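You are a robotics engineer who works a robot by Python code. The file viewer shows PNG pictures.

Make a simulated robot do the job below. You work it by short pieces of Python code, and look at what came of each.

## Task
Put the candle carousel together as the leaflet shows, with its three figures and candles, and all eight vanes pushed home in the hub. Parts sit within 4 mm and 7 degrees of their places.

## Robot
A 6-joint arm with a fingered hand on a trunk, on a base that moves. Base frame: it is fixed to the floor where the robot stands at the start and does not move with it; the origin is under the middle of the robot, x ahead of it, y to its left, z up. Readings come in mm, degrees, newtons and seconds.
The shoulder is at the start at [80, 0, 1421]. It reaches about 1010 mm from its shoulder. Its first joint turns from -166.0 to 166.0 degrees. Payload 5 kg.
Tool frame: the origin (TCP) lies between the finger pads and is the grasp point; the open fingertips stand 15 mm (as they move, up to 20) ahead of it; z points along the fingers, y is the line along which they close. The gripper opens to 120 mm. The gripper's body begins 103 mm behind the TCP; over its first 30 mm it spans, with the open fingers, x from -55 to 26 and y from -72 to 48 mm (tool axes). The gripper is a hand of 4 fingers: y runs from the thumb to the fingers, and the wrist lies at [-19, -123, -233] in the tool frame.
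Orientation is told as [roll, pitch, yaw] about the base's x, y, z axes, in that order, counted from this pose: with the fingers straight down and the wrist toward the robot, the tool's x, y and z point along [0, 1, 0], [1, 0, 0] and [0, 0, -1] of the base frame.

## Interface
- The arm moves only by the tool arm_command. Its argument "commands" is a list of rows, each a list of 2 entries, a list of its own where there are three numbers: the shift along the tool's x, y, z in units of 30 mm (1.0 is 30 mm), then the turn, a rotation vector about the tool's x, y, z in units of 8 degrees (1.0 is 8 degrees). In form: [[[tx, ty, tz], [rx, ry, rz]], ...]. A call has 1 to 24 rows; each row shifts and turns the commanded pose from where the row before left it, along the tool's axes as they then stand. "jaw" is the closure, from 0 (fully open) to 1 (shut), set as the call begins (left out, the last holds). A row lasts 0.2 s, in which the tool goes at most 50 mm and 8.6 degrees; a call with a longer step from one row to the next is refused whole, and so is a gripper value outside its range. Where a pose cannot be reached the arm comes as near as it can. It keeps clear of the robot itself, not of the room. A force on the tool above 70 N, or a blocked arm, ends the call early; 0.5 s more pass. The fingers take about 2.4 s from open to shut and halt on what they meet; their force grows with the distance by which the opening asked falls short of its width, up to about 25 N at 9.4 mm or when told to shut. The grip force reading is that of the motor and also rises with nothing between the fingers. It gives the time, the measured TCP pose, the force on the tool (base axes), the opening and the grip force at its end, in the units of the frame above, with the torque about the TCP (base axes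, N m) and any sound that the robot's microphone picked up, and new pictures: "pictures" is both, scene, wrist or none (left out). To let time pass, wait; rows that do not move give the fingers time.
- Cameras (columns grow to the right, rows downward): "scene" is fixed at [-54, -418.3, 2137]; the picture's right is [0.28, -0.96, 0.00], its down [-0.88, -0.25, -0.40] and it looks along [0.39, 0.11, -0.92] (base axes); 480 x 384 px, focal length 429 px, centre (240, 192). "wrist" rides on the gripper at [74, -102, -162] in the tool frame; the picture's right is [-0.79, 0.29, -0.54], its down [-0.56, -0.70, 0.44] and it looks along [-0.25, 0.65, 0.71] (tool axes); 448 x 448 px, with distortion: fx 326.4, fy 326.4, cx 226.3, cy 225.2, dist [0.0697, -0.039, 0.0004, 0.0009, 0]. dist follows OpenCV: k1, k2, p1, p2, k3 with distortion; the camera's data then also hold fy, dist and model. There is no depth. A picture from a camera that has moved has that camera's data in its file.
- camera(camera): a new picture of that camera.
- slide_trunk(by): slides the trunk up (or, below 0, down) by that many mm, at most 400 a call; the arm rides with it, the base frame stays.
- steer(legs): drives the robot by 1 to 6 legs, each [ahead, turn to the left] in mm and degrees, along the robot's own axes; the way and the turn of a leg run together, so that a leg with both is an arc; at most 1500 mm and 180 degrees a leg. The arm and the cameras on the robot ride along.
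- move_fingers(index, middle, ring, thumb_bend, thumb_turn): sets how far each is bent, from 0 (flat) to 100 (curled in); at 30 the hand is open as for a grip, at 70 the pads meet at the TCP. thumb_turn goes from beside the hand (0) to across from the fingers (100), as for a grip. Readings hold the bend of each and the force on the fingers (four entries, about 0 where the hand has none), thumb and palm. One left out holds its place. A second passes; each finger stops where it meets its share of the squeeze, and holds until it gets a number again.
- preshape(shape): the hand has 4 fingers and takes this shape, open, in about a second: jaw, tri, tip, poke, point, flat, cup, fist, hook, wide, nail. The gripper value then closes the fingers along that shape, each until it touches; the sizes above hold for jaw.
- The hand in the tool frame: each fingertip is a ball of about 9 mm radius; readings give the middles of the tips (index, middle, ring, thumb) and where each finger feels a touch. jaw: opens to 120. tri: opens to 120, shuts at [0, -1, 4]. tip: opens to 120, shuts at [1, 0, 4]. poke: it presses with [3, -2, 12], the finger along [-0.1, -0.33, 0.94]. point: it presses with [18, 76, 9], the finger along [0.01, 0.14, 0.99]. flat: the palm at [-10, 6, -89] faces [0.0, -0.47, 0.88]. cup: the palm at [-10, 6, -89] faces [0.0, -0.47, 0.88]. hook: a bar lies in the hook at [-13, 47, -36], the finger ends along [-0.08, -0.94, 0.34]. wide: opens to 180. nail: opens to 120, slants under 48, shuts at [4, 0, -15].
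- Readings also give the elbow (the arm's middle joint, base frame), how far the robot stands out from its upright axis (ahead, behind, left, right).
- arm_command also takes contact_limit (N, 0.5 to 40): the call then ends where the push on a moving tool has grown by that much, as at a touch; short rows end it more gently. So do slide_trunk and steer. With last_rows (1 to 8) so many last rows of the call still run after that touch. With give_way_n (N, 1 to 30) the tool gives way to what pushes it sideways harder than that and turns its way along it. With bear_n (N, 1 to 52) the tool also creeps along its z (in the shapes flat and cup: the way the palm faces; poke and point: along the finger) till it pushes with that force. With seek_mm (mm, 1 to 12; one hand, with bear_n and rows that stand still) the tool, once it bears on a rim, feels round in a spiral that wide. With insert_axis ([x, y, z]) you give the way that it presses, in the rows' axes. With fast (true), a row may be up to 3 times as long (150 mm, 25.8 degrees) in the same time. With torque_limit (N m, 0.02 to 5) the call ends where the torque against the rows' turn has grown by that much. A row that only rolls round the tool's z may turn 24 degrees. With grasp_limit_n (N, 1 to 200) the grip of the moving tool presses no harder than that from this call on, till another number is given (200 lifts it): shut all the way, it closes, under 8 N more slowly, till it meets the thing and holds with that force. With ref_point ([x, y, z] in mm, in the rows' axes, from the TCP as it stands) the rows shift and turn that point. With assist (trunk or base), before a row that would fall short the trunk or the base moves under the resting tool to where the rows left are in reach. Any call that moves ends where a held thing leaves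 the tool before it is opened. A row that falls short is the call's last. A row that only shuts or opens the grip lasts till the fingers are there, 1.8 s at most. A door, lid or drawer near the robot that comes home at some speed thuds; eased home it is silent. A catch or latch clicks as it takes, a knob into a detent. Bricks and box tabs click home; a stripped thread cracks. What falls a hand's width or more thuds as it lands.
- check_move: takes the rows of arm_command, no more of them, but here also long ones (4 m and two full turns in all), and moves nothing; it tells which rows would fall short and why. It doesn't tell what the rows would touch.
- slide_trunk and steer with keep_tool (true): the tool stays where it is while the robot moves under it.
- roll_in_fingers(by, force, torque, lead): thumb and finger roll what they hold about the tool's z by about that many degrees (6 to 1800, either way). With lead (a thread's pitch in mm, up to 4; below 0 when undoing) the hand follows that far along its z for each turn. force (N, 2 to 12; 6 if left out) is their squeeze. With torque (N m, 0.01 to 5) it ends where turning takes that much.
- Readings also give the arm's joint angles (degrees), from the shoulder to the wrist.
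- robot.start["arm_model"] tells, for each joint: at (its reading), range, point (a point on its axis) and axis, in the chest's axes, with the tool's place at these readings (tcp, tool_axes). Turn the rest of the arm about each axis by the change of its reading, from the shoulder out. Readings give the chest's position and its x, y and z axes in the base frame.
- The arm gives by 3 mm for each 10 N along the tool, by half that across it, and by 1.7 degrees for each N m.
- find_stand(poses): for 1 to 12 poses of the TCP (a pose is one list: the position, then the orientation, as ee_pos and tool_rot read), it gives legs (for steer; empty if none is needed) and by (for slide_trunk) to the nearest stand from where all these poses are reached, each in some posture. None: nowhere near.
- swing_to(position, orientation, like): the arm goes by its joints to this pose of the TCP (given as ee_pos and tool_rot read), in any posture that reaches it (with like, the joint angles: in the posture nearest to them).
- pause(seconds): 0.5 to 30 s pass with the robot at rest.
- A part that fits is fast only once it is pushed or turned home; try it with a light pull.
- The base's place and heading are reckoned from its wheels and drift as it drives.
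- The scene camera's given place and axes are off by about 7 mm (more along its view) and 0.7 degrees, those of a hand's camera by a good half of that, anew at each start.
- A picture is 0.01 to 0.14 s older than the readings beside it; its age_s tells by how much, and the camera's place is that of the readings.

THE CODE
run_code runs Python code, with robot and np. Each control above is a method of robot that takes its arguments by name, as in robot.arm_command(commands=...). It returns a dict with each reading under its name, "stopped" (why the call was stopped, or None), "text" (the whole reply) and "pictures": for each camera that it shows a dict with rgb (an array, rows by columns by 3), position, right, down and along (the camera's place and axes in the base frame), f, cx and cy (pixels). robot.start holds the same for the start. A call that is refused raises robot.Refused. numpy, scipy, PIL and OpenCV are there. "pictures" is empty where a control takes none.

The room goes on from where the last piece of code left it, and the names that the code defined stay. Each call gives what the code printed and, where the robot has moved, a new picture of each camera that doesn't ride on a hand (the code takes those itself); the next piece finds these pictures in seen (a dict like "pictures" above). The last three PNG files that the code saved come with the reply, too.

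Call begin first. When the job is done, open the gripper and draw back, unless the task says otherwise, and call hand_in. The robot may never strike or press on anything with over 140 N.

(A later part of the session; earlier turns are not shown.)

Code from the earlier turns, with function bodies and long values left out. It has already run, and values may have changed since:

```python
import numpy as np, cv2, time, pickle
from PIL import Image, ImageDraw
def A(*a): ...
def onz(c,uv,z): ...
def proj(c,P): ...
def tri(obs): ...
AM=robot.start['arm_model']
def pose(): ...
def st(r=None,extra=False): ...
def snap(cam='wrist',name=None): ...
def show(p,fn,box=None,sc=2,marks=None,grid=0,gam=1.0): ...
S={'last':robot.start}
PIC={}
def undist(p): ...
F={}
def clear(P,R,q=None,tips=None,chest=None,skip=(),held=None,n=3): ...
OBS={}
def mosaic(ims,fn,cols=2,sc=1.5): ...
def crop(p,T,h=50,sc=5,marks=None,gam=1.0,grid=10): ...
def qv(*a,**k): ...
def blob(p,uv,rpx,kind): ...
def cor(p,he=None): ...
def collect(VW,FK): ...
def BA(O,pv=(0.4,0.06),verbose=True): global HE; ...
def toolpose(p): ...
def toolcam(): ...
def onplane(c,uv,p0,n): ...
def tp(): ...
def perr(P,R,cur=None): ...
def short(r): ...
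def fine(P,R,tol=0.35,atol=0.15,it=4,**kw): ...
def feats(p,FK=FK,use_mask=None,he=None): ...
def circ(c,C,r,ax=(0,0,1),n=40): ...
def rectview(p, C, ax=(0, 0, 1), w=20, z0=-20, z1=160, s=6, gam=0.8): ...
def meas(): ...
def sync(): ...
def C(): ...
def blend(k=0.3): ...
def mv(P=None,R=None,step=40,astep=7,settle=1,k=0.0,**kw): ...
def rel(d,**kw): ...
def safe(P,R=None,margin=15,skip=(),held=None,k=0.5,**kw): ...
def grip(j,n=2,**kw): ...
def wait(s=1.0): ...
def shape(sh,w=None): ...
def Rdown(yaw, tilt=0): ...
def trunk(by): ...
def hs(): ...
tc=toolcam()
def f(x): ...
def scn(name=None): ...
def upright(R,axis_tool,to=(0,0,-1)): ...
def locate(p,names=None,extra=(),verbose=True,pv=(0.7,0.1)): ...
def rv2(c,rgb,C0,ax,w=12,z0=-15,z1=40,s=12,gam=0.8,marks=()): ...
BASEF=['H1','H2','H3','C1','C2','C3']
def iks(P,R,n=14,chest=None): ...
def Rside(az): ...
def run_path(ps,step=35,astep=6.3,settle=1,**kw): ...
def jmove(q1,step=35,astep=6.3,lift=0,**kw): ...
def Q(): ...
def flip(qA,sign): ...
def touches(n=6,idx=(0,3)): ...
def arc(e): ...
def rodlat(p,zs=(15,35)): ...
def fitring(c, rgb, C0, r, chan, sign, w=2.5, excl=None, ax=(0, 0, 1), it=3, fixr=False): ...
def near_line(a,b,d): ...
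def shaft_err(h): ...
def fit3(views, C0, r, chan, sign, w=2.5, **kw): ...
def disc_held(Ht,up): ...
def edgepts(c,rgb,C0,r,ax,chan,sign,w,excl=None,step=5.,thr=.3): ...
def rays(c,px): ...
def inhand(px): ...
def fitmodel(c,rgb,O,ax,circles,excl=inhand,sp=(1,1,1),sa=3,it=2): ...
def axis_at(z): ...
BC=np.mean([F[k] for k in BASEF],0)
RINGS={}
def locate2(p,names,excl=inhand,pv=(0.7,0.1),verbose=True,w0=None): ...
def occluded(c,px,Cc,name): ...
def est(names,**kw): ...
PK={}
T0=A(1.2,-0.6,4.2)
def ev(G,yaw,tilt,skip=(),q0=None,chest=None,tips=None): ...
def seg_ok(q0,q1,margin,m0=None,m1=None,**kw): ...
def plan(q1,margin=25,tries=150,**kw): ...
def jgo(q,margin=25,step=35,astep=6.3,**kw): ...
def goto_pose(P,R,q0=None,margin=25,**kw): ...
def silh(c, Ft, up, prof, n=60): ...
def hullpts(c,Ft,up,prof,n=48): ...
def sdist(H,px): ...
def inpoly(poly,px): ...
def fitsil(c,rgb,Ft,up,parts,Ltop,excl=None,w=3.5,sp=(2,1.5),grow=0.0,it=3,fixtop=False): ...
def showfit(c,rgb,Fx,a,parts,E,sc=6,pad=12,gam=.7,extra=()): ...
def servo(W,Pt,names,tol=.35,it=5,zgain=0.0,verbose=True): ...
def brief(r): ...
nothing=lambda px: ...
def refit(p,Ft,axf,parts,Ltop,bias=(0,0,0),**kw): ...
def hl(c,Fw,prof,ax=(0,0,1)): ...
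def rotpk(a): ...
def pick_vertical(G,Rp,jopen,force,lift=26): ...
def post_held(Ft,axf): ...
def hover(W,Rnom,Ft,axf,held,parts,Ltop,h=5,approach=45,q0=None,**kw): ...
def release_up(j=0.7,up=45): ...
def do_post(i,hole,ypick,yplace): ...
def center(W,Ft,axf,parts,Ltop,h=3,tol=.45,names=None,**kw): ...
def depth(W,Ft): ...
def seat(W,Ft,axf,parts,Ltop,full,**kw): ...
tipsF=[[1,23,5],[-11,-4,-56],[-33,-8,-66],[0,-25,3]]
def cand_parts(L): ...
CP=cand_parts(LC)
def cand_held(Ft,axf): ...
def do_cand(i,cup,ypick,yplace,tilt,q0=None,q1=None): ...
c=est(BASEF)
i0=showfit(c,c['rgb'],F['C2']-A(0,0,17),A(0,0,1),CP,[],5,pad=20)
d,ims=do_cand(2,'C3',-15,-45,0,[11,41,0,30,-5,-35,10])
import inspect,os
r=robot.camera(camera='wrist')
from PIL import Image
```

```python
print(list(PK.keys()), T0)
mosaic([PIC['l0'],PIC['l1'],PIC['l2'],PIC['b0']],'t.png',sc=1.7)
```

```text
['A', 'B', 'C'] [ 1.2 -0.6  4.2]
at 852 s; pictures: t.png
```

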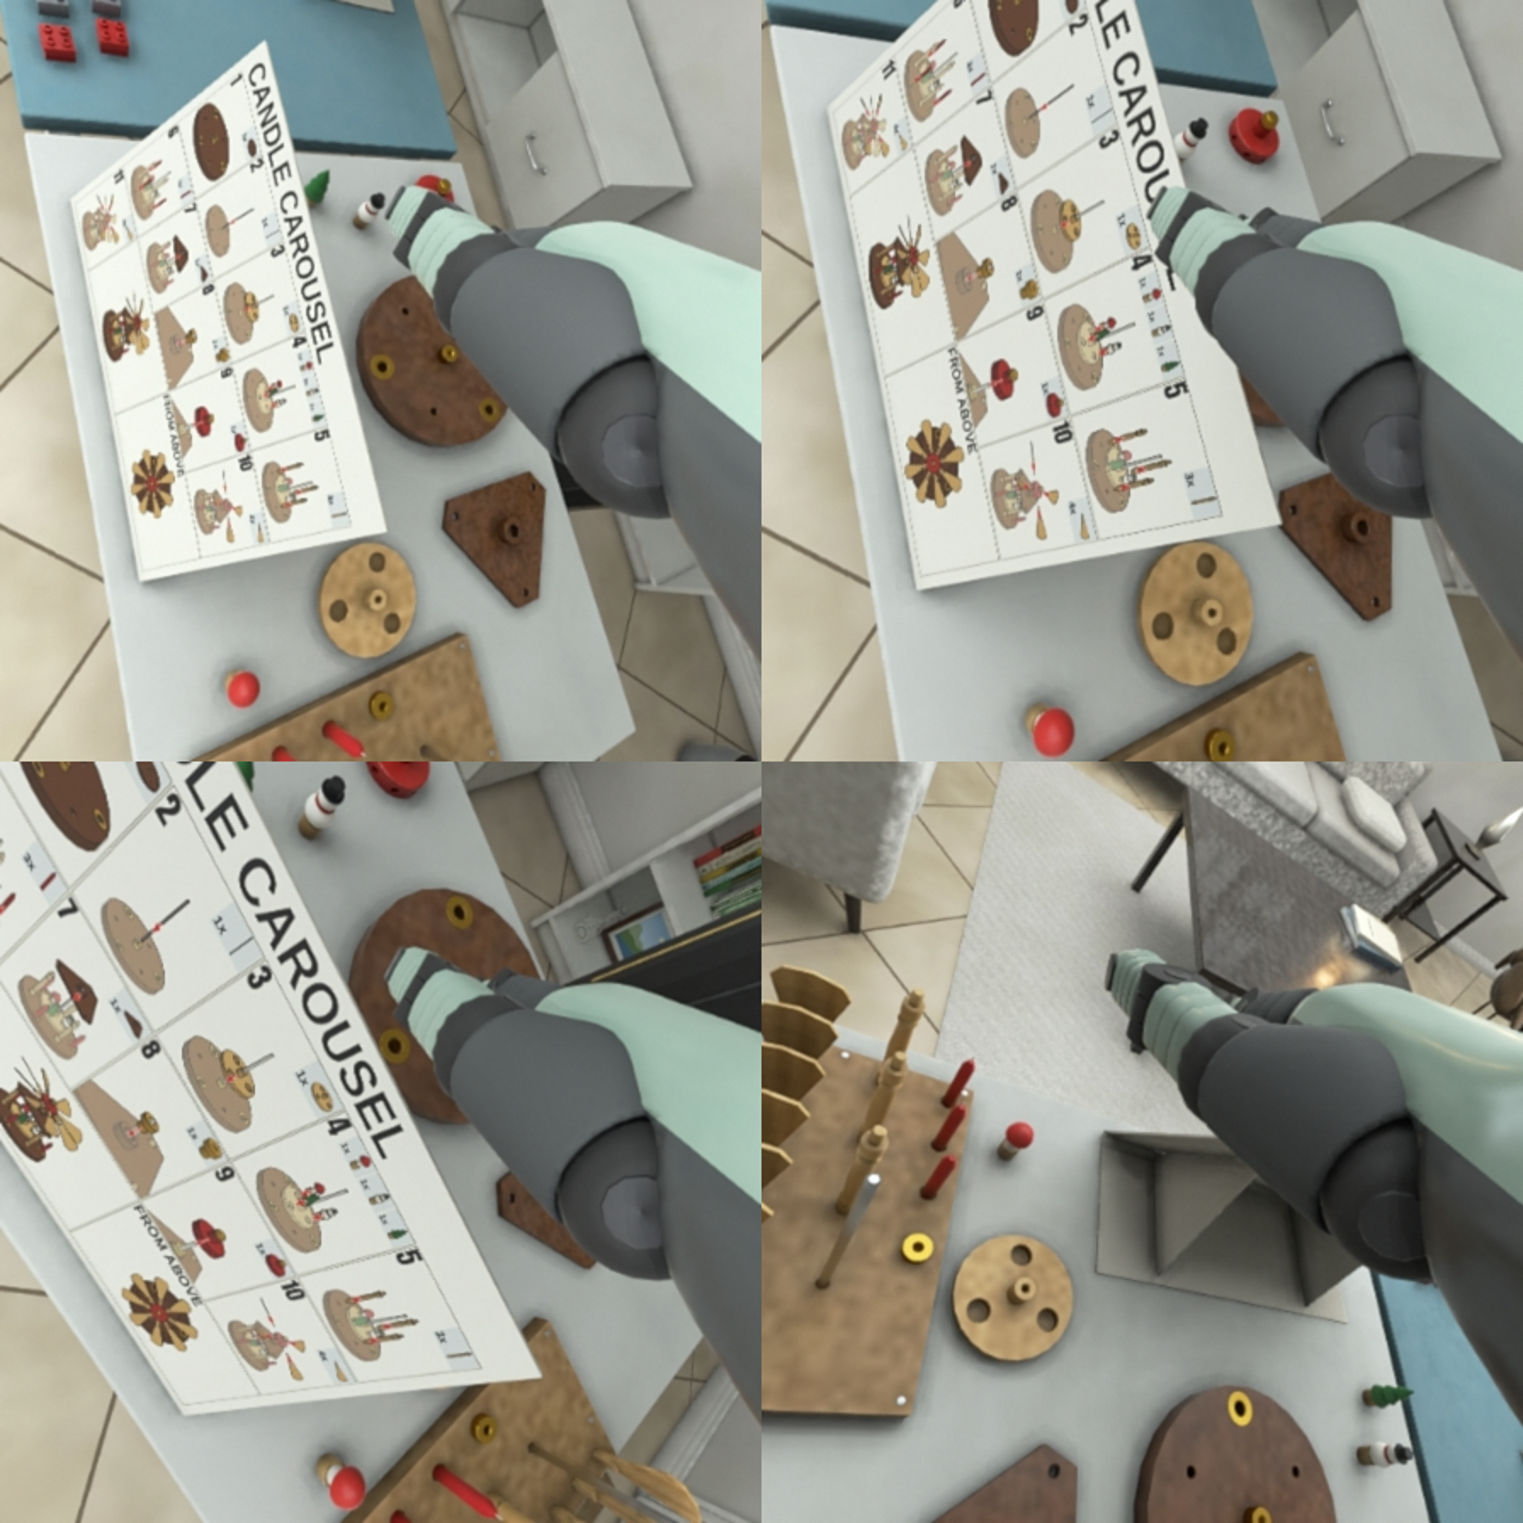

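```python
sync()
safe(C()[0]+A(-5,-15,70),margin=5,step=20)
shape('flat')
T=A(313.4,-366.4,905)
ims=[]
for nm,az,el,d in (('u1',200,65,260),('u2',130,60,260),('u3',265,60,260)):
    p=qv(nm,T,az,el,d,uvs=((140,270),(130,230),(160,300)))
    if p is not None: ims.append(p)
mosaic(ims,'t.png',sc=1.7)
```

```text
u1 (array([  82.69,   18.54,    0.  ,   86.81,   37.32, -105.74,  -35.06]), (140, 270), 255, (48.7, 'P2', 'f1')) None
u2 (array([ 77.05,  -2.16,   0.  , 118.7 ,  29.99, -87.66, -38.24]), (160, 300), 150, (56.2, 'shaft', 'f0')) None
u3 (array([  76.7 ,   32.8 ,    0.  ,   59.39,   26.45, -111.44,   -8.18]), (160, 300), 345, (33.2, 'P2', 'f0')) None
at 860 s; pictures: scene, t.png
```

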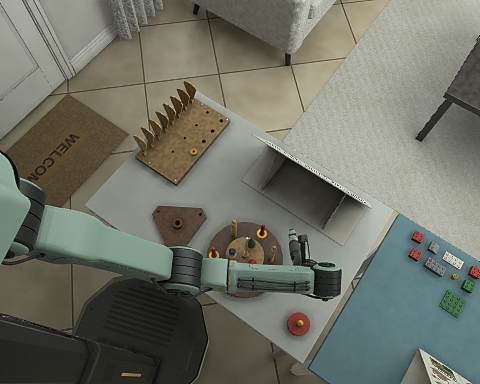

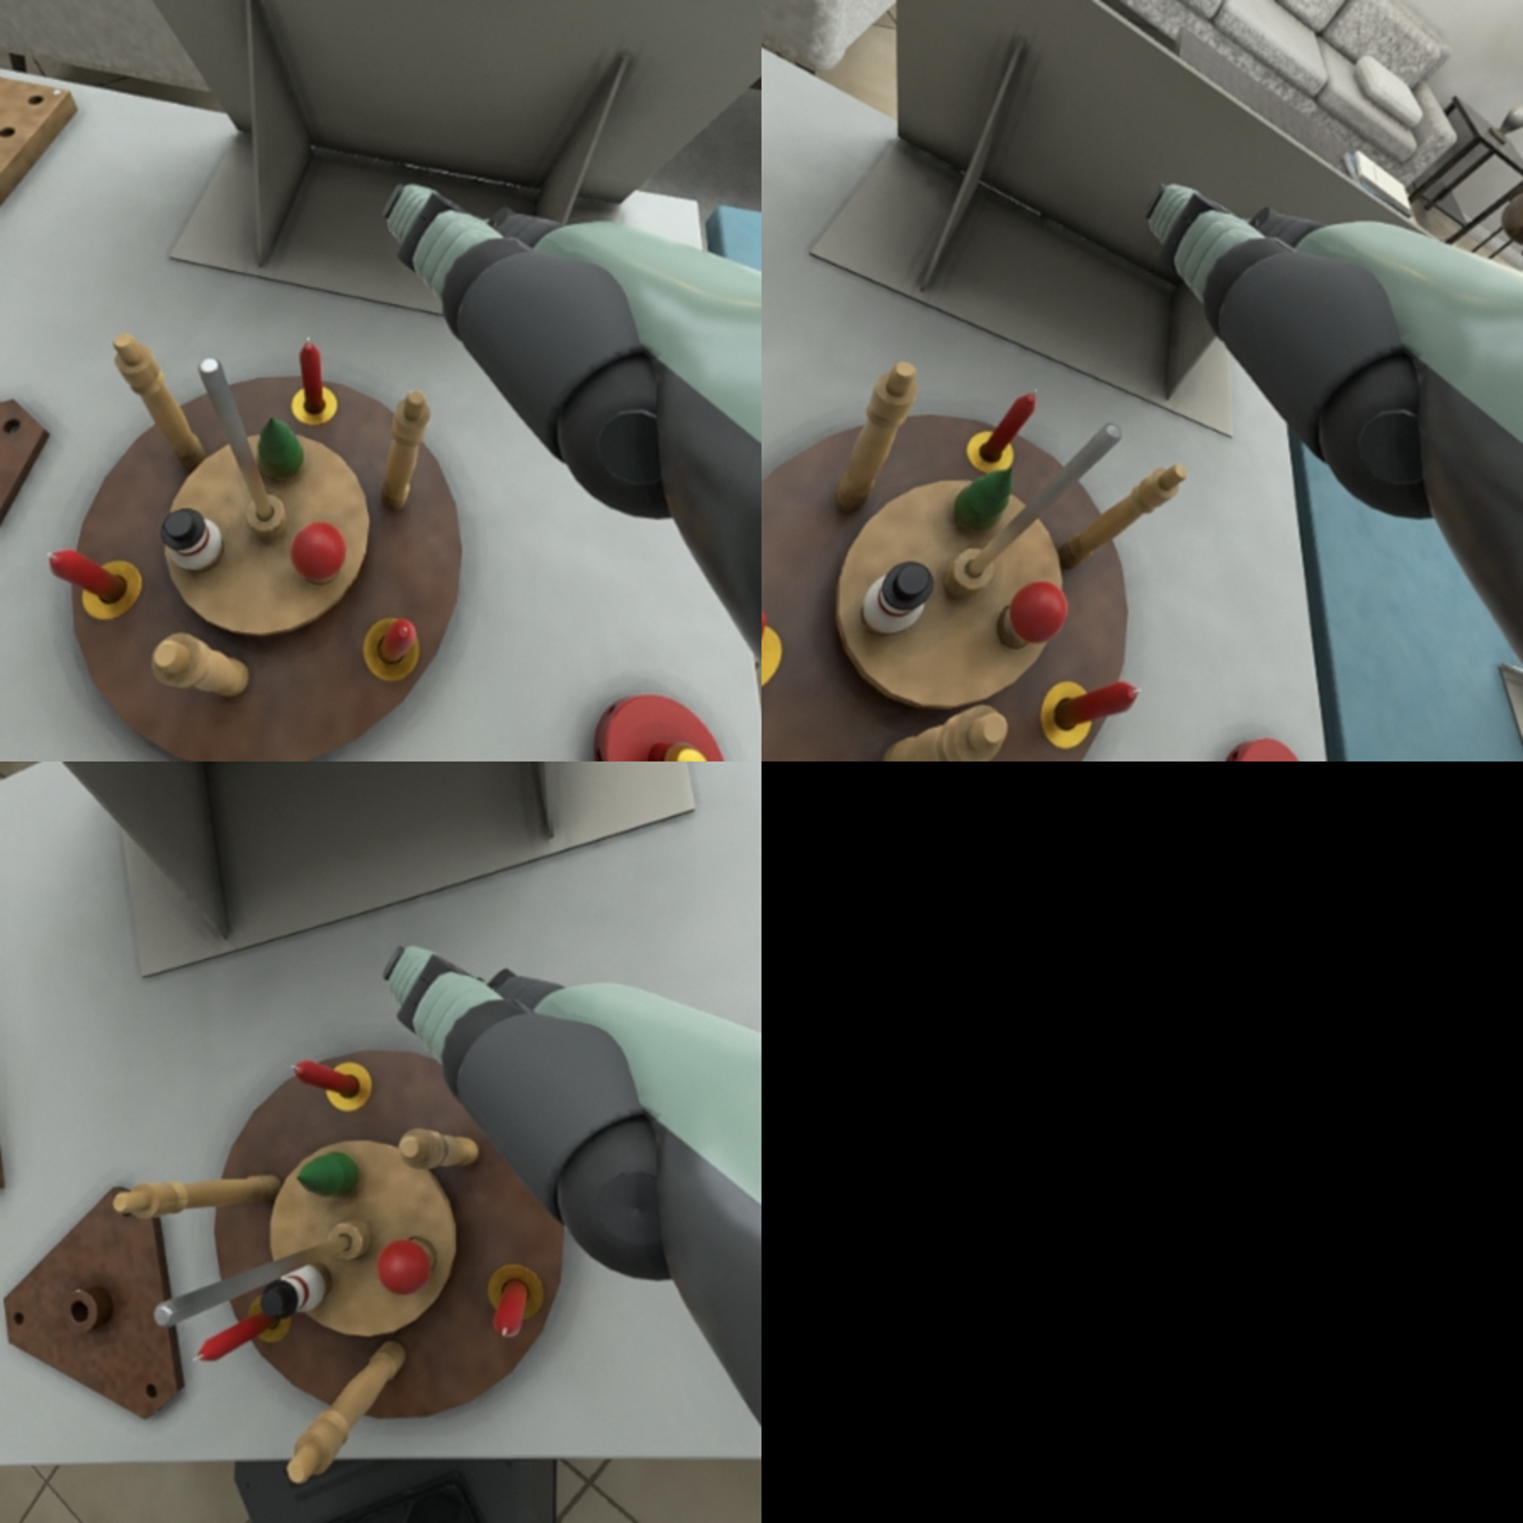

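```python
nohand=lambda px: np.zeros(len(px),bool)
V=[locate2(PIC[n],['C1','C2','C3'],excl=nohand) for n in ('u1','u2','u3')]
ims=[]
for c in V:
    for k in ('H1','H2','H3','S'):
        X=A(*F[k][:2],912) if k!='S' else A(313.5,-367.2,980)
        ims.append(crop(c,X,h=18,sc=9,marks=[circ(c,X,4.8 if k!='S' else 4)],grid=5))
mosaic(ims,'t.png',cols=4,sc=1)
```

```text
locate2 [-0.17  0.71  0.49 -0.02  0.1   0.06] {'C1': (44, 46), 'C2': (59, 60), 'C3': (57, 58)} dP [-25.92   3.98   9.45] dR [-27.98 -21.7   16.56]
locate2 [-1.12  1.2   0.61 -0.03 -0.01  0.08] {'C1': (29, 30), 'C2': (20, 20), 'C3': (60, 60)} dP [-4.82 46.24 31.8 ] dR [-56.48 -17.89  17.18]
locate2 [-0.58  1.61  0.87  0.04  0.03  0.07] {'C1': (60, 60), 'C2': (26, 26), 'C3': (58, 59)} dP [-0.81  1.42 -0.5 ] dR [ 0.08  0.07 -0.19]
at 860 s; pictures: t.png
```

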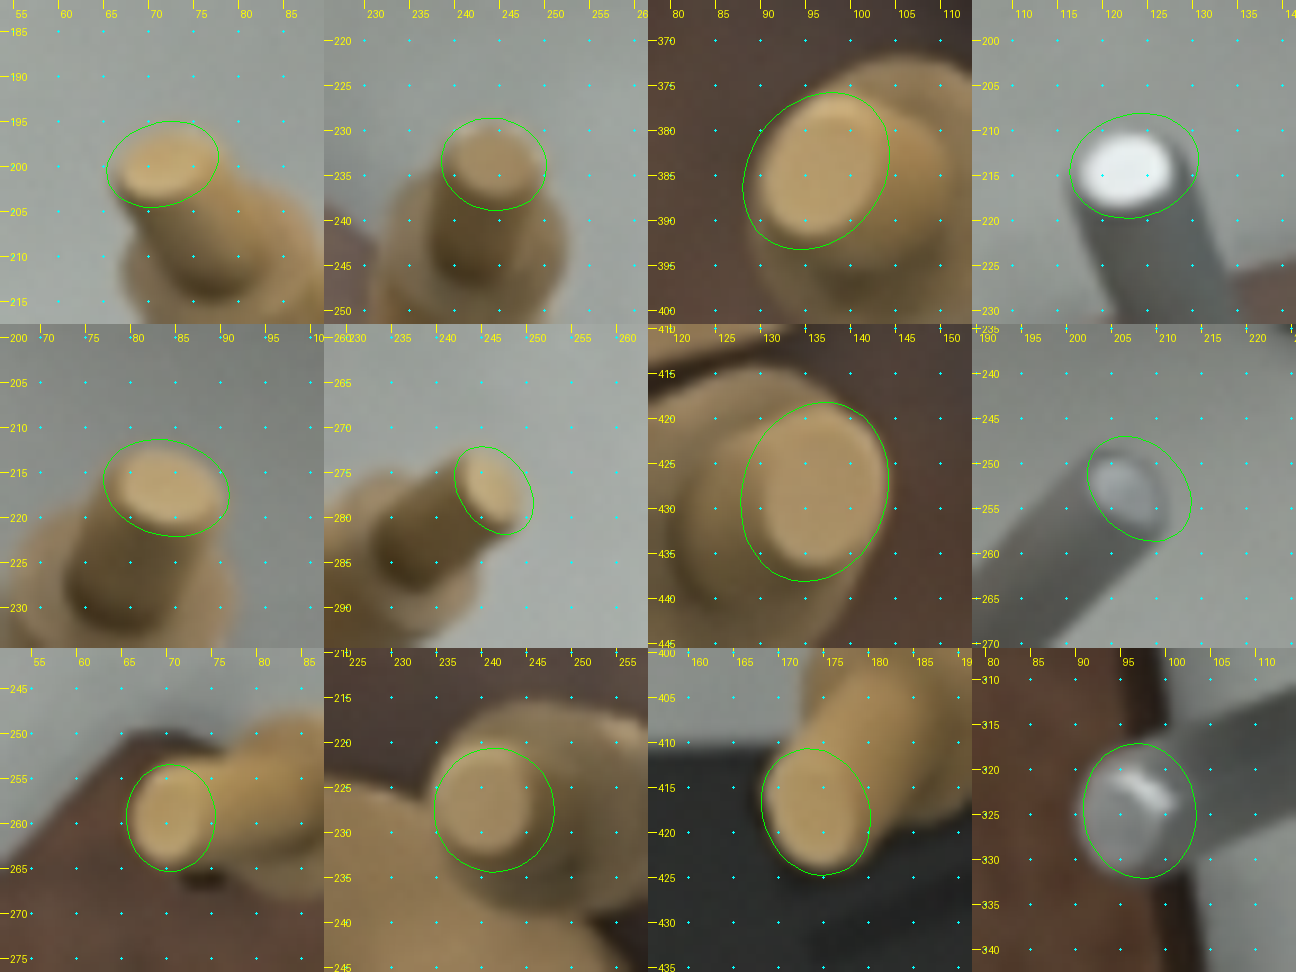

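```python
px={'H1':[(71.8,200.0),(82.7,216.8),(70.3,259.2)],'H2':[(244.3,233.0),(244.6,276.6),(240.1,226.5)],'H3':[(96.4,384.3),(136.2,427.6),(173.8,417.0)],'S':[(121.7,214.5),(206.5,253.0),(95.7,324.6)]}
for k,v in px.items():
    X,e=tri(list(zip(V,v))); F['t'+k]=X; print(k,X,e, X[:2]-(F[k][:2] if k!='S' else BC[:2]))
ims=[]
T=F['Tc']*A(1,1,0)+A(0,0,755)
for nm,az,el,d in (('u4',200,65,260),('u5',130,55,250),('u6',255,55,250)):
    p=qv(nm,T,az,el,d,uvs=((140,280),(130,250),(160,300)))
    if p is not None: ims.append(p)
mosaic(ims,'t.png',sc=1.7)
```

```text
H1 [ 376.59 -310.25  911.  ] [array([-0.5, -0. ]), array([ 0.2, -0. ]), array([ 0.3, -0.1])] [0.49 0.6 ]
H2 [ 331.31 -448.4   910.61] [array([-0.8,  0.3]), array([ 0.3, -0.3]), array([ 0.5, -0.2])] [1.21 0.35]
H3 [ 234.35 -339.71  911.88] [array([-0. , -0.3]), array([-0.1, -0.1]), array([0.3, 0.3])] [ 0.25 -0.01]
S [ 313.63 -366.13  979.58] [array([ 0.1, -0.3]), array([-0.2, -0.2]), array([0.3, 0.4])] [0.25 0.28]
u4 (array([ 58.51, -10.21,   0.  ,  99.7 ,  32.46, -82.44, -49.57]), (130, 250), 225, (33.1, 'P1', 'palm')) None
Traceback (most recent call last):
  File "code123", line 7, in <module>
    p=qv(nm,T,az,el,d,uvs=((140,280),(130,250),(160,300)))
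  File "code20", line 4, in qv
    with contextlib.redirect_stdout(io.StringIO()) as f: p=view(*a,**k)
                                                           ~~~~^^^^^^^^
RuntimeError: path stopped or short
at 865 s; pictures: scene
```

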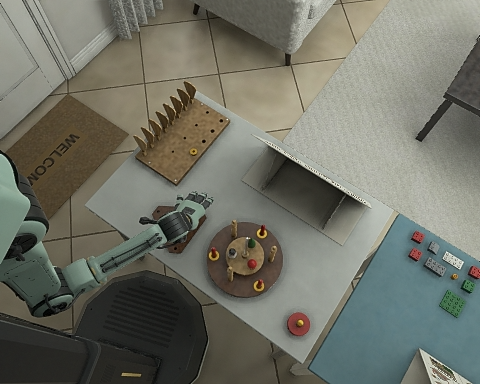

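```python
st(None,True); print(S['last']['text'][:600]); print(clear(*pose(),Q()))
p=snap(name='u5'); mosaic([PIC['u4'],p],'t.png',sc=1.7)
```

```text
t 865.5 pos [351.5, -150.5, 791.3] rot [1.0, 9.6, -5.4] F [0.3, 0.7, -0.9] M [-0.03, -0.02, 0.01] w 115.2 ff 0.0 stop: None
   q [41.4, -17.8, 0.0, 106.7, 17.8, -67.6, -39.4] elbow [18.1, 60.0, 1084.6] tips [[15.6, 115.0, -28.2], [-13.5, 127.6, -24.0], [-42.0, 117.0, -28.2], [48.9, 68.3, -55.8]] fF [0.0, 0.1, 0.0, 0.0, 0.1, 0.0] bend [0.0, 0.0, 0.0, 32.0, 0.0]
    out of reach, approached as far as the arm can : row 3 (row 3: the arm would meet the robot's body; short by 8.0 mm and 4.0 degrees)
clock: 865.5
ee_pos: [351.5, -150.5, 791.3]
tool_rot: [1.0, 9.6, -5.4]
force: [0.3, 0.7, -0.9]
moment: [-0.03, -0.02, 0.01]
gripper_width: 115.2
finger_force: 0.0
shape: flat
bend: [0.0, 0.0, 0.0, 32.0, 0.0]
finger forces: [0.0, 0.1, 0.0, 0.0, 0.1, 0.0]
fingertips: [[15.6, 115.0, -28.2], [-13.5, 127.6, -24.0], [-42.0, 117.0, -28.2], [48.9, 68.3, -55.8]]
joint angles: [41.4, -17.8, 0.0, 106.7, 17.8, -67.6, -39.4]
elbow: [18.1, 60.0, 1084.6]
out of reach, approached as far as the arm can: row 3 (row 3: the arm would meet the robot's body; short by 8.0 mm and 4.0 degrees)
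joints allow a turn abou
[(38.5, 'tri', 'f0'), (42.4, 'table', 'f1'), (73.1, 'tris', 'f0')]
at 865 s; pictures: t.png
```

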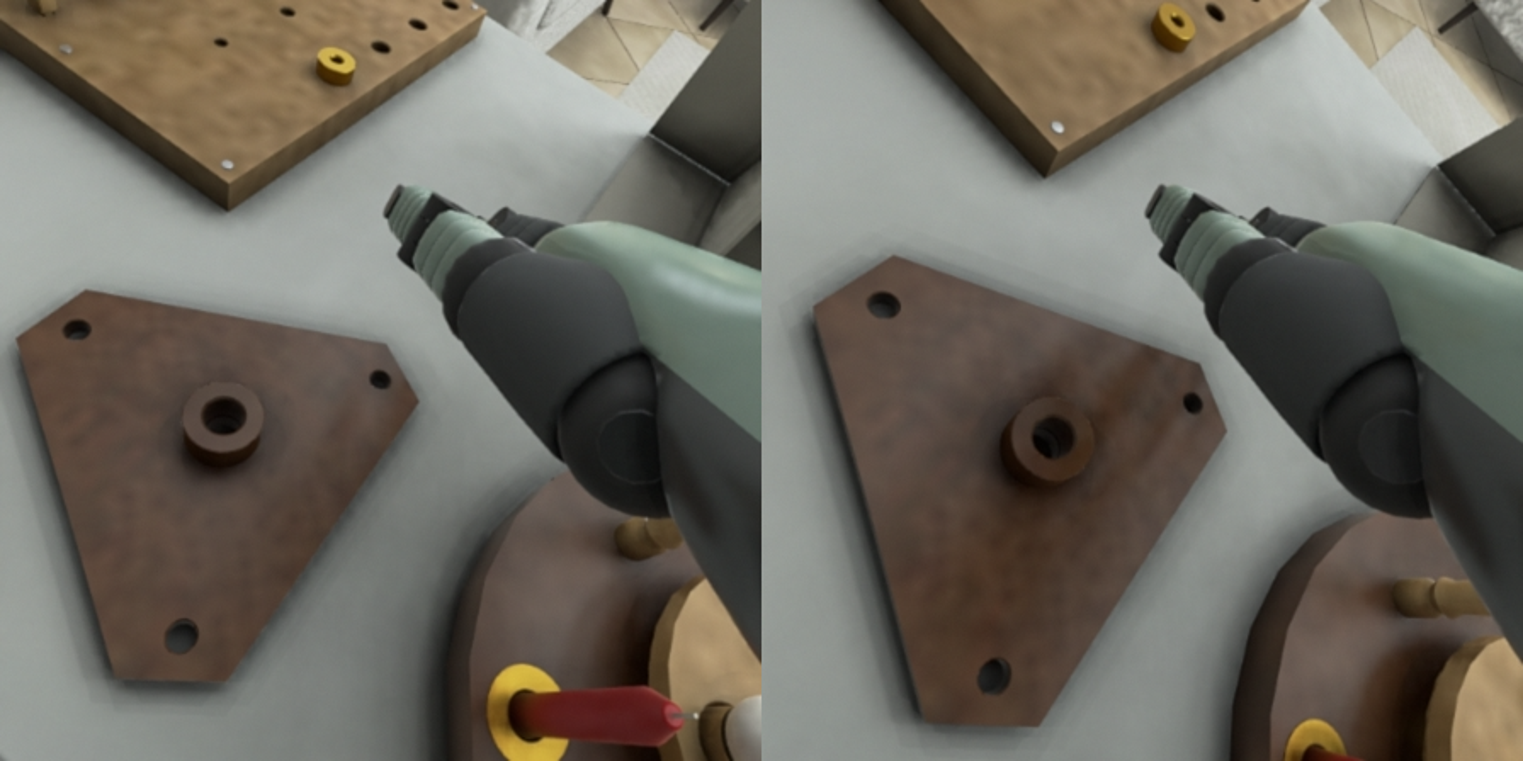

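```python
sync()
Vs=[cor(PIC[n]) for n in ('u4','u5','tr1','n6')]+[V[2]]
pts={'T3':[(45,193.5),(71.5,179.5),None,None,None],'T1':[(223.5,222.7),(253.5,236.5),(156,127),(101,126),None],'T2':[(106.5,373.7),(136.5,397.5),(77,277),None,(89,370)],'Tc':[(131.3,244.3),(171.5,257),(72,171.5),(43,41),(46.5,322.5)]}
for k,v in pts.items():
    o=[(c,u) for c,u in zip(Vs,v) if u]; X,e=tri(o); print(k,X,e)
    if k=='T3': X=(onz(Vs[0],v[0],751.7)+onz(Vs[1],v[1],751.7))/2
    F['m'+k]=X
for k in ('T1','T2','T3'):
    for c in Vs[:2]:
        print(k,fitring(c,c['rgb'],A(*F['m'+k][:2],751.7),5.3,(1,0,0),1,w=2))
for c in Vs[:3]:
    print(fitring(c,c['rgb'],F['mTc'],8,(1,0,0),1,w=2),fitring(c,c['rgb'],F['mTc'],15.5,(1,1,1),-1,w=2))
ims=[]
for c in Vs[:2]:
    for k in ('T1','T2','T3'):
        X=A(*F['m'+k][:2],751.7); ims.append(crop(c,X,h=18,sc=9,marks=[circ(c,X,5.3)],grid=5))
    X=F['mTc']; ims.append(crop(c,X-A(0,0,4),h=32,sc=5,marks=[circ(c,X,8),circ(c,X,15.5),circ(c,A(*X[:2],751.7),15.5)],grid=10,gam=.7))
mosaic(ims,'t.png',cols=4,sc=1)
```

```text
T3 [394.94 -33.41 744.  ] [array([-0.1,  0.2]), array([ 0.2, -0.2])]
T1 [ 424.18 -177.61  750.26] [array([-1.6, -0.2]), array([0.2, 0.9]), array([ 0.8, -0.7]), array([0.2, 0.3])]
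T2 [ 284.52 -134.41  749.67] [array([-1.8, -0.7]), array([0.9, 1.1]), array([ 0.3, -0.1]), array([ 0.3, -0.3])]
Tc [ 367.08 -115.55  767.17] [array([-1.4, -0.5]), array([0.5, 0.6]), array([ 1., -1.]), array([-0.6,  0.3]), array([-0. ,  0.3])]
T1 (array([ 423.24, -178.74,  751.7 ]), np.float64(5.635029356470561), 72)
T1 (array([ 423.55, -176.42,  751.7 ]), np.float64(5.57062844997663), 72)
T2 (array([ 284.06, -135.8 ,  751.7 ]), np.float64(6.013725016303116), 72)
T2 (array([ 284.82, -133.35,  751.7 ]), np.float64(5.7829856968772795), 66)
T3 (array([390.8 , -37.25, 751.7 ]), np.float64(5.5928880367214795), 72)
T3 (array([391.24, -34.72, 751.7 ]), np.float64(5.836731533408886), 72)
(array([ 367.3 , -116.66,  767.17]), np.float64(9.274432681739675), 72) (array([ 366.79, -116.82,  767.17]), np.float64(16.653798041354158), 45)
(array([ 367.15, -115.02,  767.17]), np.float64(8.56301801986855), 63) (array([ 367.26, -115.47,  767.17]), np.float64(17.054707832419744), 54)
(array([ 366.65, -115.61,  767.17]), np.float64(9.21145811278791), 67) (array([ 366.11, -115.42,  767.17]), np.float64(16.620326373695193), 71)
at 865 s; pictures: t.png
```

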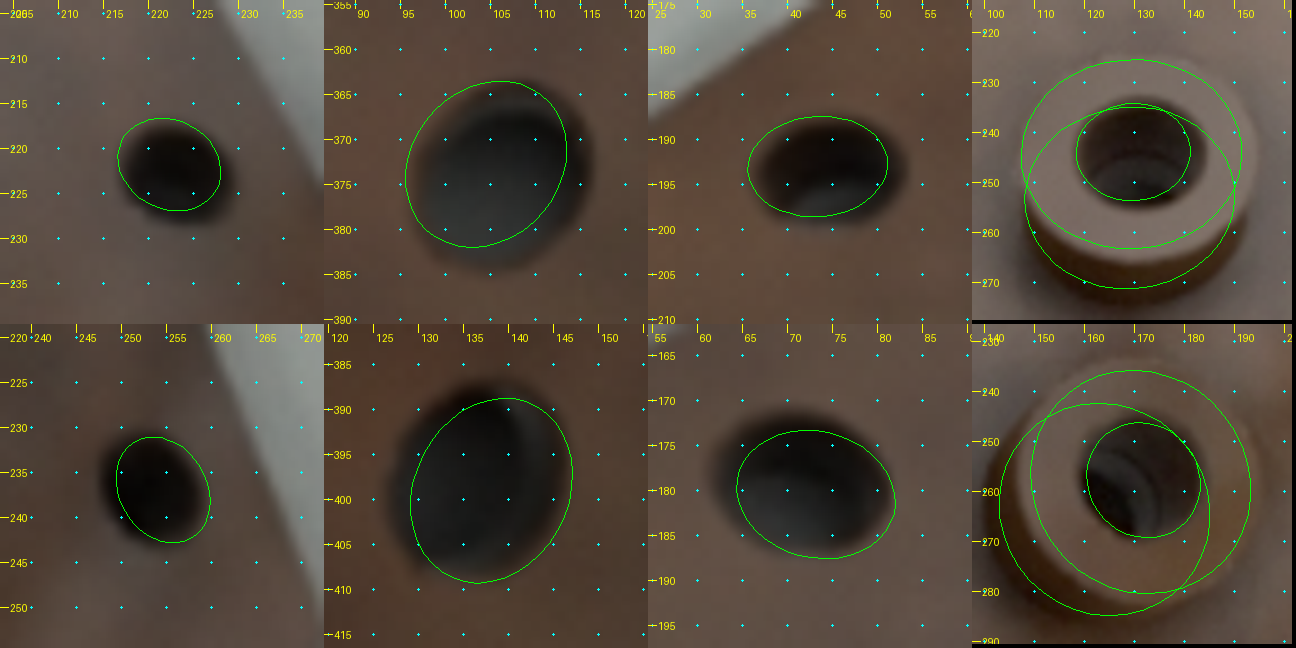

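```python
PC=A(366.5,-116.0,751.5); F['Tc']=A(366.8,-115.8,767)
ims=[]
for nm,tilt,bg in (('tri',0,'h_tri'),('tip',0,'n6'),('tip',20,'n6'),('tip',32,'n6')):
    R=Rdown(0,tilt); G=A(0,0,10.5); P=G-R@(T0 if nm=='tip' else A(0,-1,4))
    w2t=lambda X:(np.atleast_2d(X)-P)@R
    t=np.radians(np.arange(0,361,5)); ring=np.stack([84*np.cos(t),84*np.sin(t),0*t],1)
    im=show(PIC[bg],None,sc=1.4,marks=[proj(tc,w2t(ring)),proj(tc,w2t(ring/84*16.7+A(0,0,15.5))),proj(tc,w2t(A(0,0,15)+np.linspace(0,60,5)[:,None]*A(0,0,1)))])
    d=ImageDraw.Draw(im)
    for a in range(0,360,30):
        u,v=proj(tc,w2t(84*A(np.cos(np.radians(a)),np.sin(np.radians(a)),0)))*1.4; d.text((u,v),str(a),fill=(255,0,0))
    ims.append(im)
mosaic(ims,'t.png',sc=1)
print(PIC['h_tri']['rd']['fingertips'],PIC['n6']['rd']['fingertips'],tipsF)
```

```text
[[12.1, 14.9, 5.3], [-11.2, 14.7, 4.8], [-33.0, -7.9, -65.8], [0.1, -14.9, 2.5]] [[0.1, 30.1, 4.4], [-12.4, -4.5, -55.4], [-32.6, -8.3, -64.8], [-0.1, -32.2, 3.9]] [[1, 23, 5], [-11, -4, -56], [-33, -8, -66], [0, -25, 3]]
at 865 s; pictures: t.png
```

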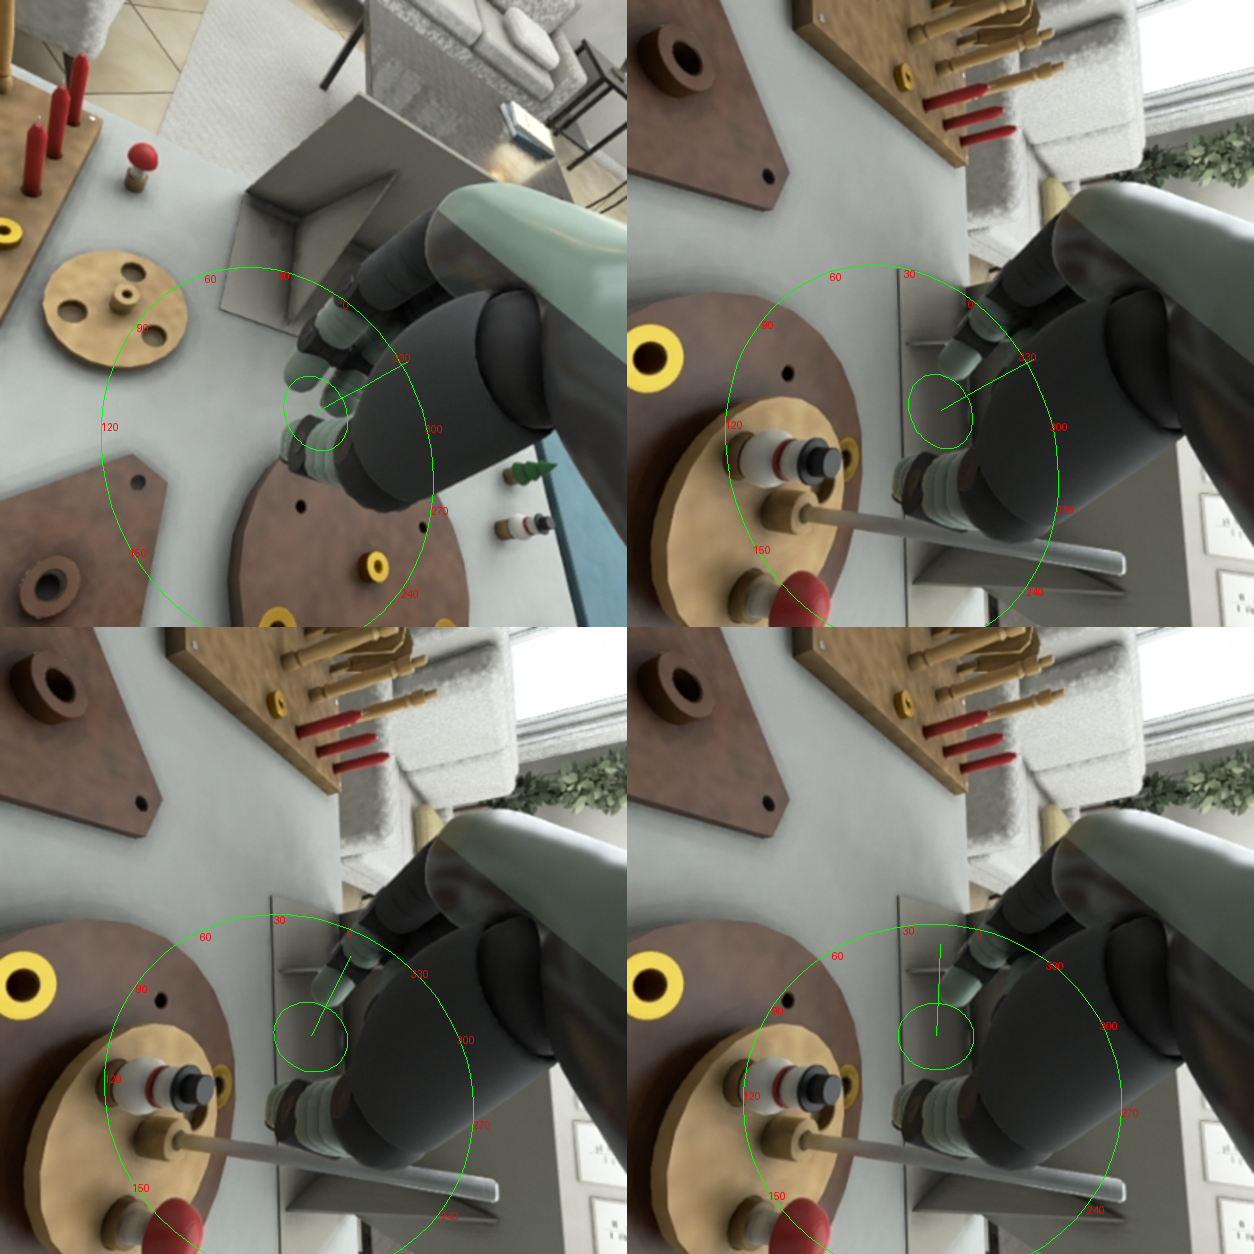

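```python
tipsT=[[12,28,5],[-11,28,5],[-33,-8,-66],[0,-30,3]]
for y in (48,-72,-10,20):
    ev(A(366.8,-115.8,762),y,0,skip=('tri','tris','table'),tips=tipsT)
    ev(A(313.8,-366.2,917),y-31.3,0,skip=('shaft',),tips=tipsT)
    ev(A(313.8,-366.2,1015),y-31.3,0,skip=('shaft',),tips=tipsT)
print(S['last']['chest position'],S['last']['trunk travel left (down, up)'])
```

```text
48 0 [ 44.95  -8.29   0.    91.56  37.   -86.41 -96.4 ] 0.0 [(79.7, 'K2', 'wrist'), (85.0, 'P1', 'wrist'), (85.0, 'base', 'th')]
16.7 0 [  73.66    9.18    0.     98.12   38.3  -103.96  -79.68] 0.0 [(30.5, 'P1', 'f0'), (42.8, 'P3', 'th'), (47.2, 'tree', 'f1')]
16.7 0 [  73.59   13.14    0.    109.5    41.91 -115.    -69.1 ] 5.1 [(101.8, 'P1', 'f0'), (108.0, 'P3', 'th'), (115.3, 'P2', 'f1')]
-72 0 [  1.54 -19.53   0.   100.74 -36.79 -71.29  79.5 ] 0.0 [(74.2, 'base', 'f1'), (89.4, 'K2', 'palm'), (119.8, 'P1', 'f1')]
-103.3 0 [ 44.99  -4.02   0.   113.54 -30.83 -88.22  53.33] 0.0 [(31.1, 'P2', 'f0'), (42.2, 'P1', 'th'), (52.7, 'tree', 'f0')]
-103.3 0 [  44.98    1.3     0.    125.46  -31.72 -102.99   44.37] 0.0 [(102.1, 'P2', 'f0'), (107.7, 'P1', 'th'), (115.1, 'P3', 'f1')]
-10 0 [ 35.14 -23.6    0.   103.42  20.31 -47.38 -34.64] 0.0 [(91.8, 'base', 'f2'), (101.2, 'K2', 'palm'), (102.8, 'rack', 'f0')]
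-41.3 0 [ 66.78  -6.18   0.   115.73  15.47 -75.84 -24.73] 0.0 [(30.2, 'P2', 'f1'), (37.2, 'P3', 'th'), (47.2, 'tree', 'f0')]
-41.3 0 [ 66.77  -0.76   0.   127.82  15.   -92.74 -20.12] 0.0 [(102.4, 'P2', 'f1'), (105.4, 'P3', 'th'), (111.8, 'P1', 'f0')]
20 0 [ 44.6  -16.52   0.    98.56  35.72 -68.53 -74.03] 0.0 [(86.7, 'K2', 'palm'), (95.7, 'rack', 'f1'), (101.7, 'base', 'th')]
-11.3 0 [ 73.02   0.96   0.   108.16  31.98 -89.56 -56.32] 0.0 [(33.2, 'P3', 'th'), (41.0, 'P1', 'f0'), (46.2, 'P2', 'f2')]
-11.3 0 [  73.01    5.98    0.    119.78   33.02 -103.62  -47.34] 0.0 [(104.5, 'P3', 'th'), (104.7, 'P1', 'f0'), (107.4, 'P2', 'f1')]
[-1.0, 0.4, 1485.8] [-765.0, 75.0]
at 865 s; pictures: none, as the robot has not moved
```

```python
trunk(62); print(S['last']['chest position'],C()[0])
safe(C()[0]+A(30,0,40),margin=15)
shape('tri',62); hs()
TT=A(0.3,-1,4)
Rp=Rdown(48,0); G=A(366.8,-115.8,762.0)
goto_pose(G+A(0,0,45)-Rp@TT,Rp,q0=[45,-8,0,91,37,-86,-96]); st(None,True)
safe(G+A(0,0,22)-Rp@TT,Rp,margin=2,step=10); wait(.5)
p=snap(name='w0'); c=cor(p)
show(p,'w.png',sc=2,marks=[circ(c,F['Tc'],16.7),circ(c,F['Tc'],9)]+[circ(c,PC+84*A(np.cos(np.radians(a)),np.sin(np.radians(a)),0),5.6) for a in (72.8,192.8,312.8)])
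```

```text
[1.0, 0.3, 1548.4] [ 353.1  -149.93  852.99]
w 61.7 ff 0.0 tips [11.1, 39.7, 5.1] [-11.6, 40.0, 6.1] [-0.7, -40.8, 3.3] fF [0.1, 0.0, 0.0, 0.0, 0.0, 0.1] F [0.5, -0.3, 0.6] M [-0.02, 0.01, 0.03] [('mean force', [-0.09, -0.01, 0.2])]
t 873.6 pos [366.3, -115.5, 811.4] rot [0.4, 0.0, 47.8] F [0.2, 0.2, -0.7] M [-0.02, 0.0, -0.01] w 61.7 ff 0.0 stop: None
   q [45.1, -7.8, 0.0, 88.3, 37.1, -84.5, -97.8] elbow [69.5, 10.6, 1137.0] tips [[11.1, 39.7, 5.1], [-11.6, 40.0, 6.1], [-33.1, -7.4, -64.9], [-0.7, -40.8, 3.3]] fF [0.0, 0.0, 0.1, 0.0, 0.0, 0.0] bend [49.0, 49.0, 95.0, 49.0, 100.0]
at 875 s; pictures: scene, w.png
```

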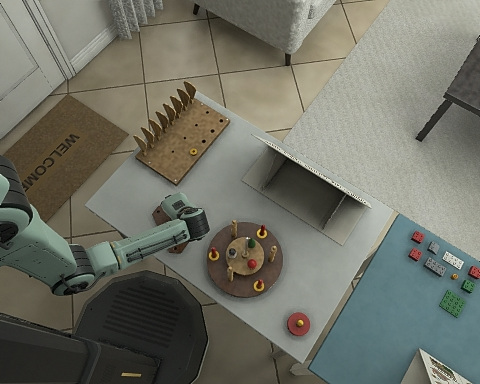

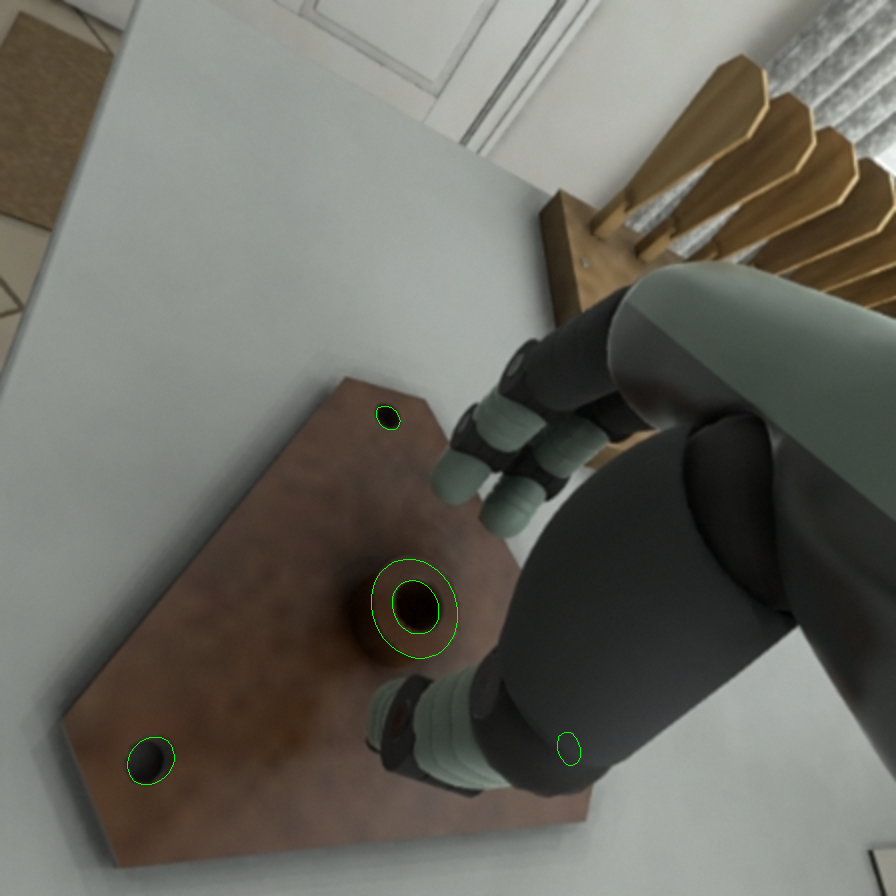

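```python
grip(1-50/120.); wait(.5)
mv(G+A(0,0,6)-Rp@TT,Rp,step=8,k=.5)
r=mv(G+A(0,0,-3)-Rp@TT,Rp,step=1.2,contact_limit=2); hs(); print(meas()[0])
wait(.5); hs()
```

```text
t 880.1 pos [367.7, -115.7, 765.0] rot [-0.1, -0.1, 48.3] F [0.0, 1.3, 0.2] M [-0.02, 0.02, -0.01] w 49.9 ff 0.0 stop: stopped in row 8: the force on the tool changed by as much as was asked; the commanded pose now lies on the row's line, as far along as the tool got
    touch : [None, None, None, [4.6, -40.2, 14.4]]
    stopped in row 8 : the force on the tool changed by as much as was asked; the commanded pose now lies on the row's line, as far along as the tool got
w 49.9 ff 0.0 tips [11.2, 33.7, 5.2] [-11.6, 34.3, 5.1] [0.6, -35.6, 2.9] fF [0.0, 0.0, 0.1, 0.0, 0.5, 0.0] F [0.0, 1.3, 0.2] M [-0.02, 0.02, -0.01] [('touch', [None, None, None, [4.6, -40.2, 14.4]]), ('stopped in row 8', "the force on the tool changed by as much as was asked; the commanded pose now lies on the row's line, as far along as the tool got")]
[ 368.57 -115.66  764.62]
w 49.9 ff 0.0 tips [11.2, 33.7, 5.2] [-11.6, 34.3, 5.1] [0.6, -35.6, 2.9] fF [0.1, 0.1, 0.0, 0.1, 0.6, 0.0] F [-0.3, 0.1, 1.1] M [-0.01, 0.01, -0.03] [('mean force', [-0.21, -0.15, 0.71]), ('touch', [None, None, None, [4.6, -39.7, 15.2]])]
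at 881 s; pictures: scene
```

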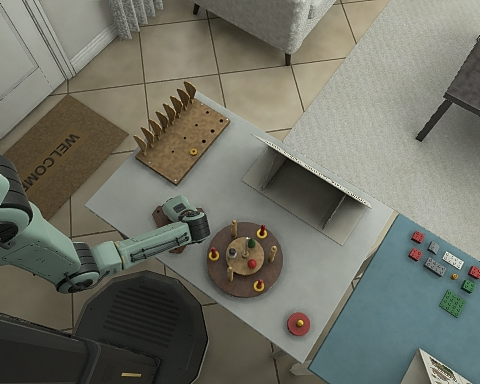

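```python
mv(A(*(G-Rp@TT)[:2],766.4),Rp,step=2); wait(.5)
p0=snap(name='w1')
grip(1.0,n=3,grasp_limit_n=14); wait(1.5); hs(); T=touches(3,(0,1,3))
p1=snap(name='w2')
r=rel((0,0,15),step=3,contact_limit=6); T=touches(3,(0,1,3)); p2=snap(name='w3')
mosaic([p0,p1,p2],'t.png',sc=1.6)
```

```text
w 24.4 ff 13.8 tips [12.0, 19.6, 5.0] [-12.1, 19.7, 4.2] [0.4, -23.6, 3.1] fF [7.4, 5.1, 0.0, 0.0, 12.7, 0.1] F [0.0, -0.6, -0.3] M [0.02, -0.04, -0.02] [('mean force', [-0.38, -0.24, 0.11]), ('touch', [[8.4, 14.8, 4.8], [-7.0, 14.9, 3.9], None, [0.1, -15.9, 2.4]])]
touch [[8.3, 14.9, 5.5], [-6.6, 14.1, 3.9], [0.2, -16.7, 2.8]] tips [[12.0, 19.6, 5.0], [-12.1, 19.7, 4.2], [0.4, -23.6, 3.1]] w 24.4 fF [7.4, 5.0, 0.1, 0.0, 12.7, 0.0] Fm [-0.11 -0.39 -0.01]
touch [[7.1, 15.0, 5.0], [-6.9, 14.2, 4.4], [-0.3, -16.1, 2.7]] tips [[11.7, 19.7, 5.1], [-12.1, 19.7, 4.2], [0.4, -23.6, 3.1]] w 24.3 fF [9.7, 5.8, 0.1, 0.0, 13.0, 0.0] Fm [-0.25  0.12 -1.23]
at 890 s; pictures: scene, t.png
```

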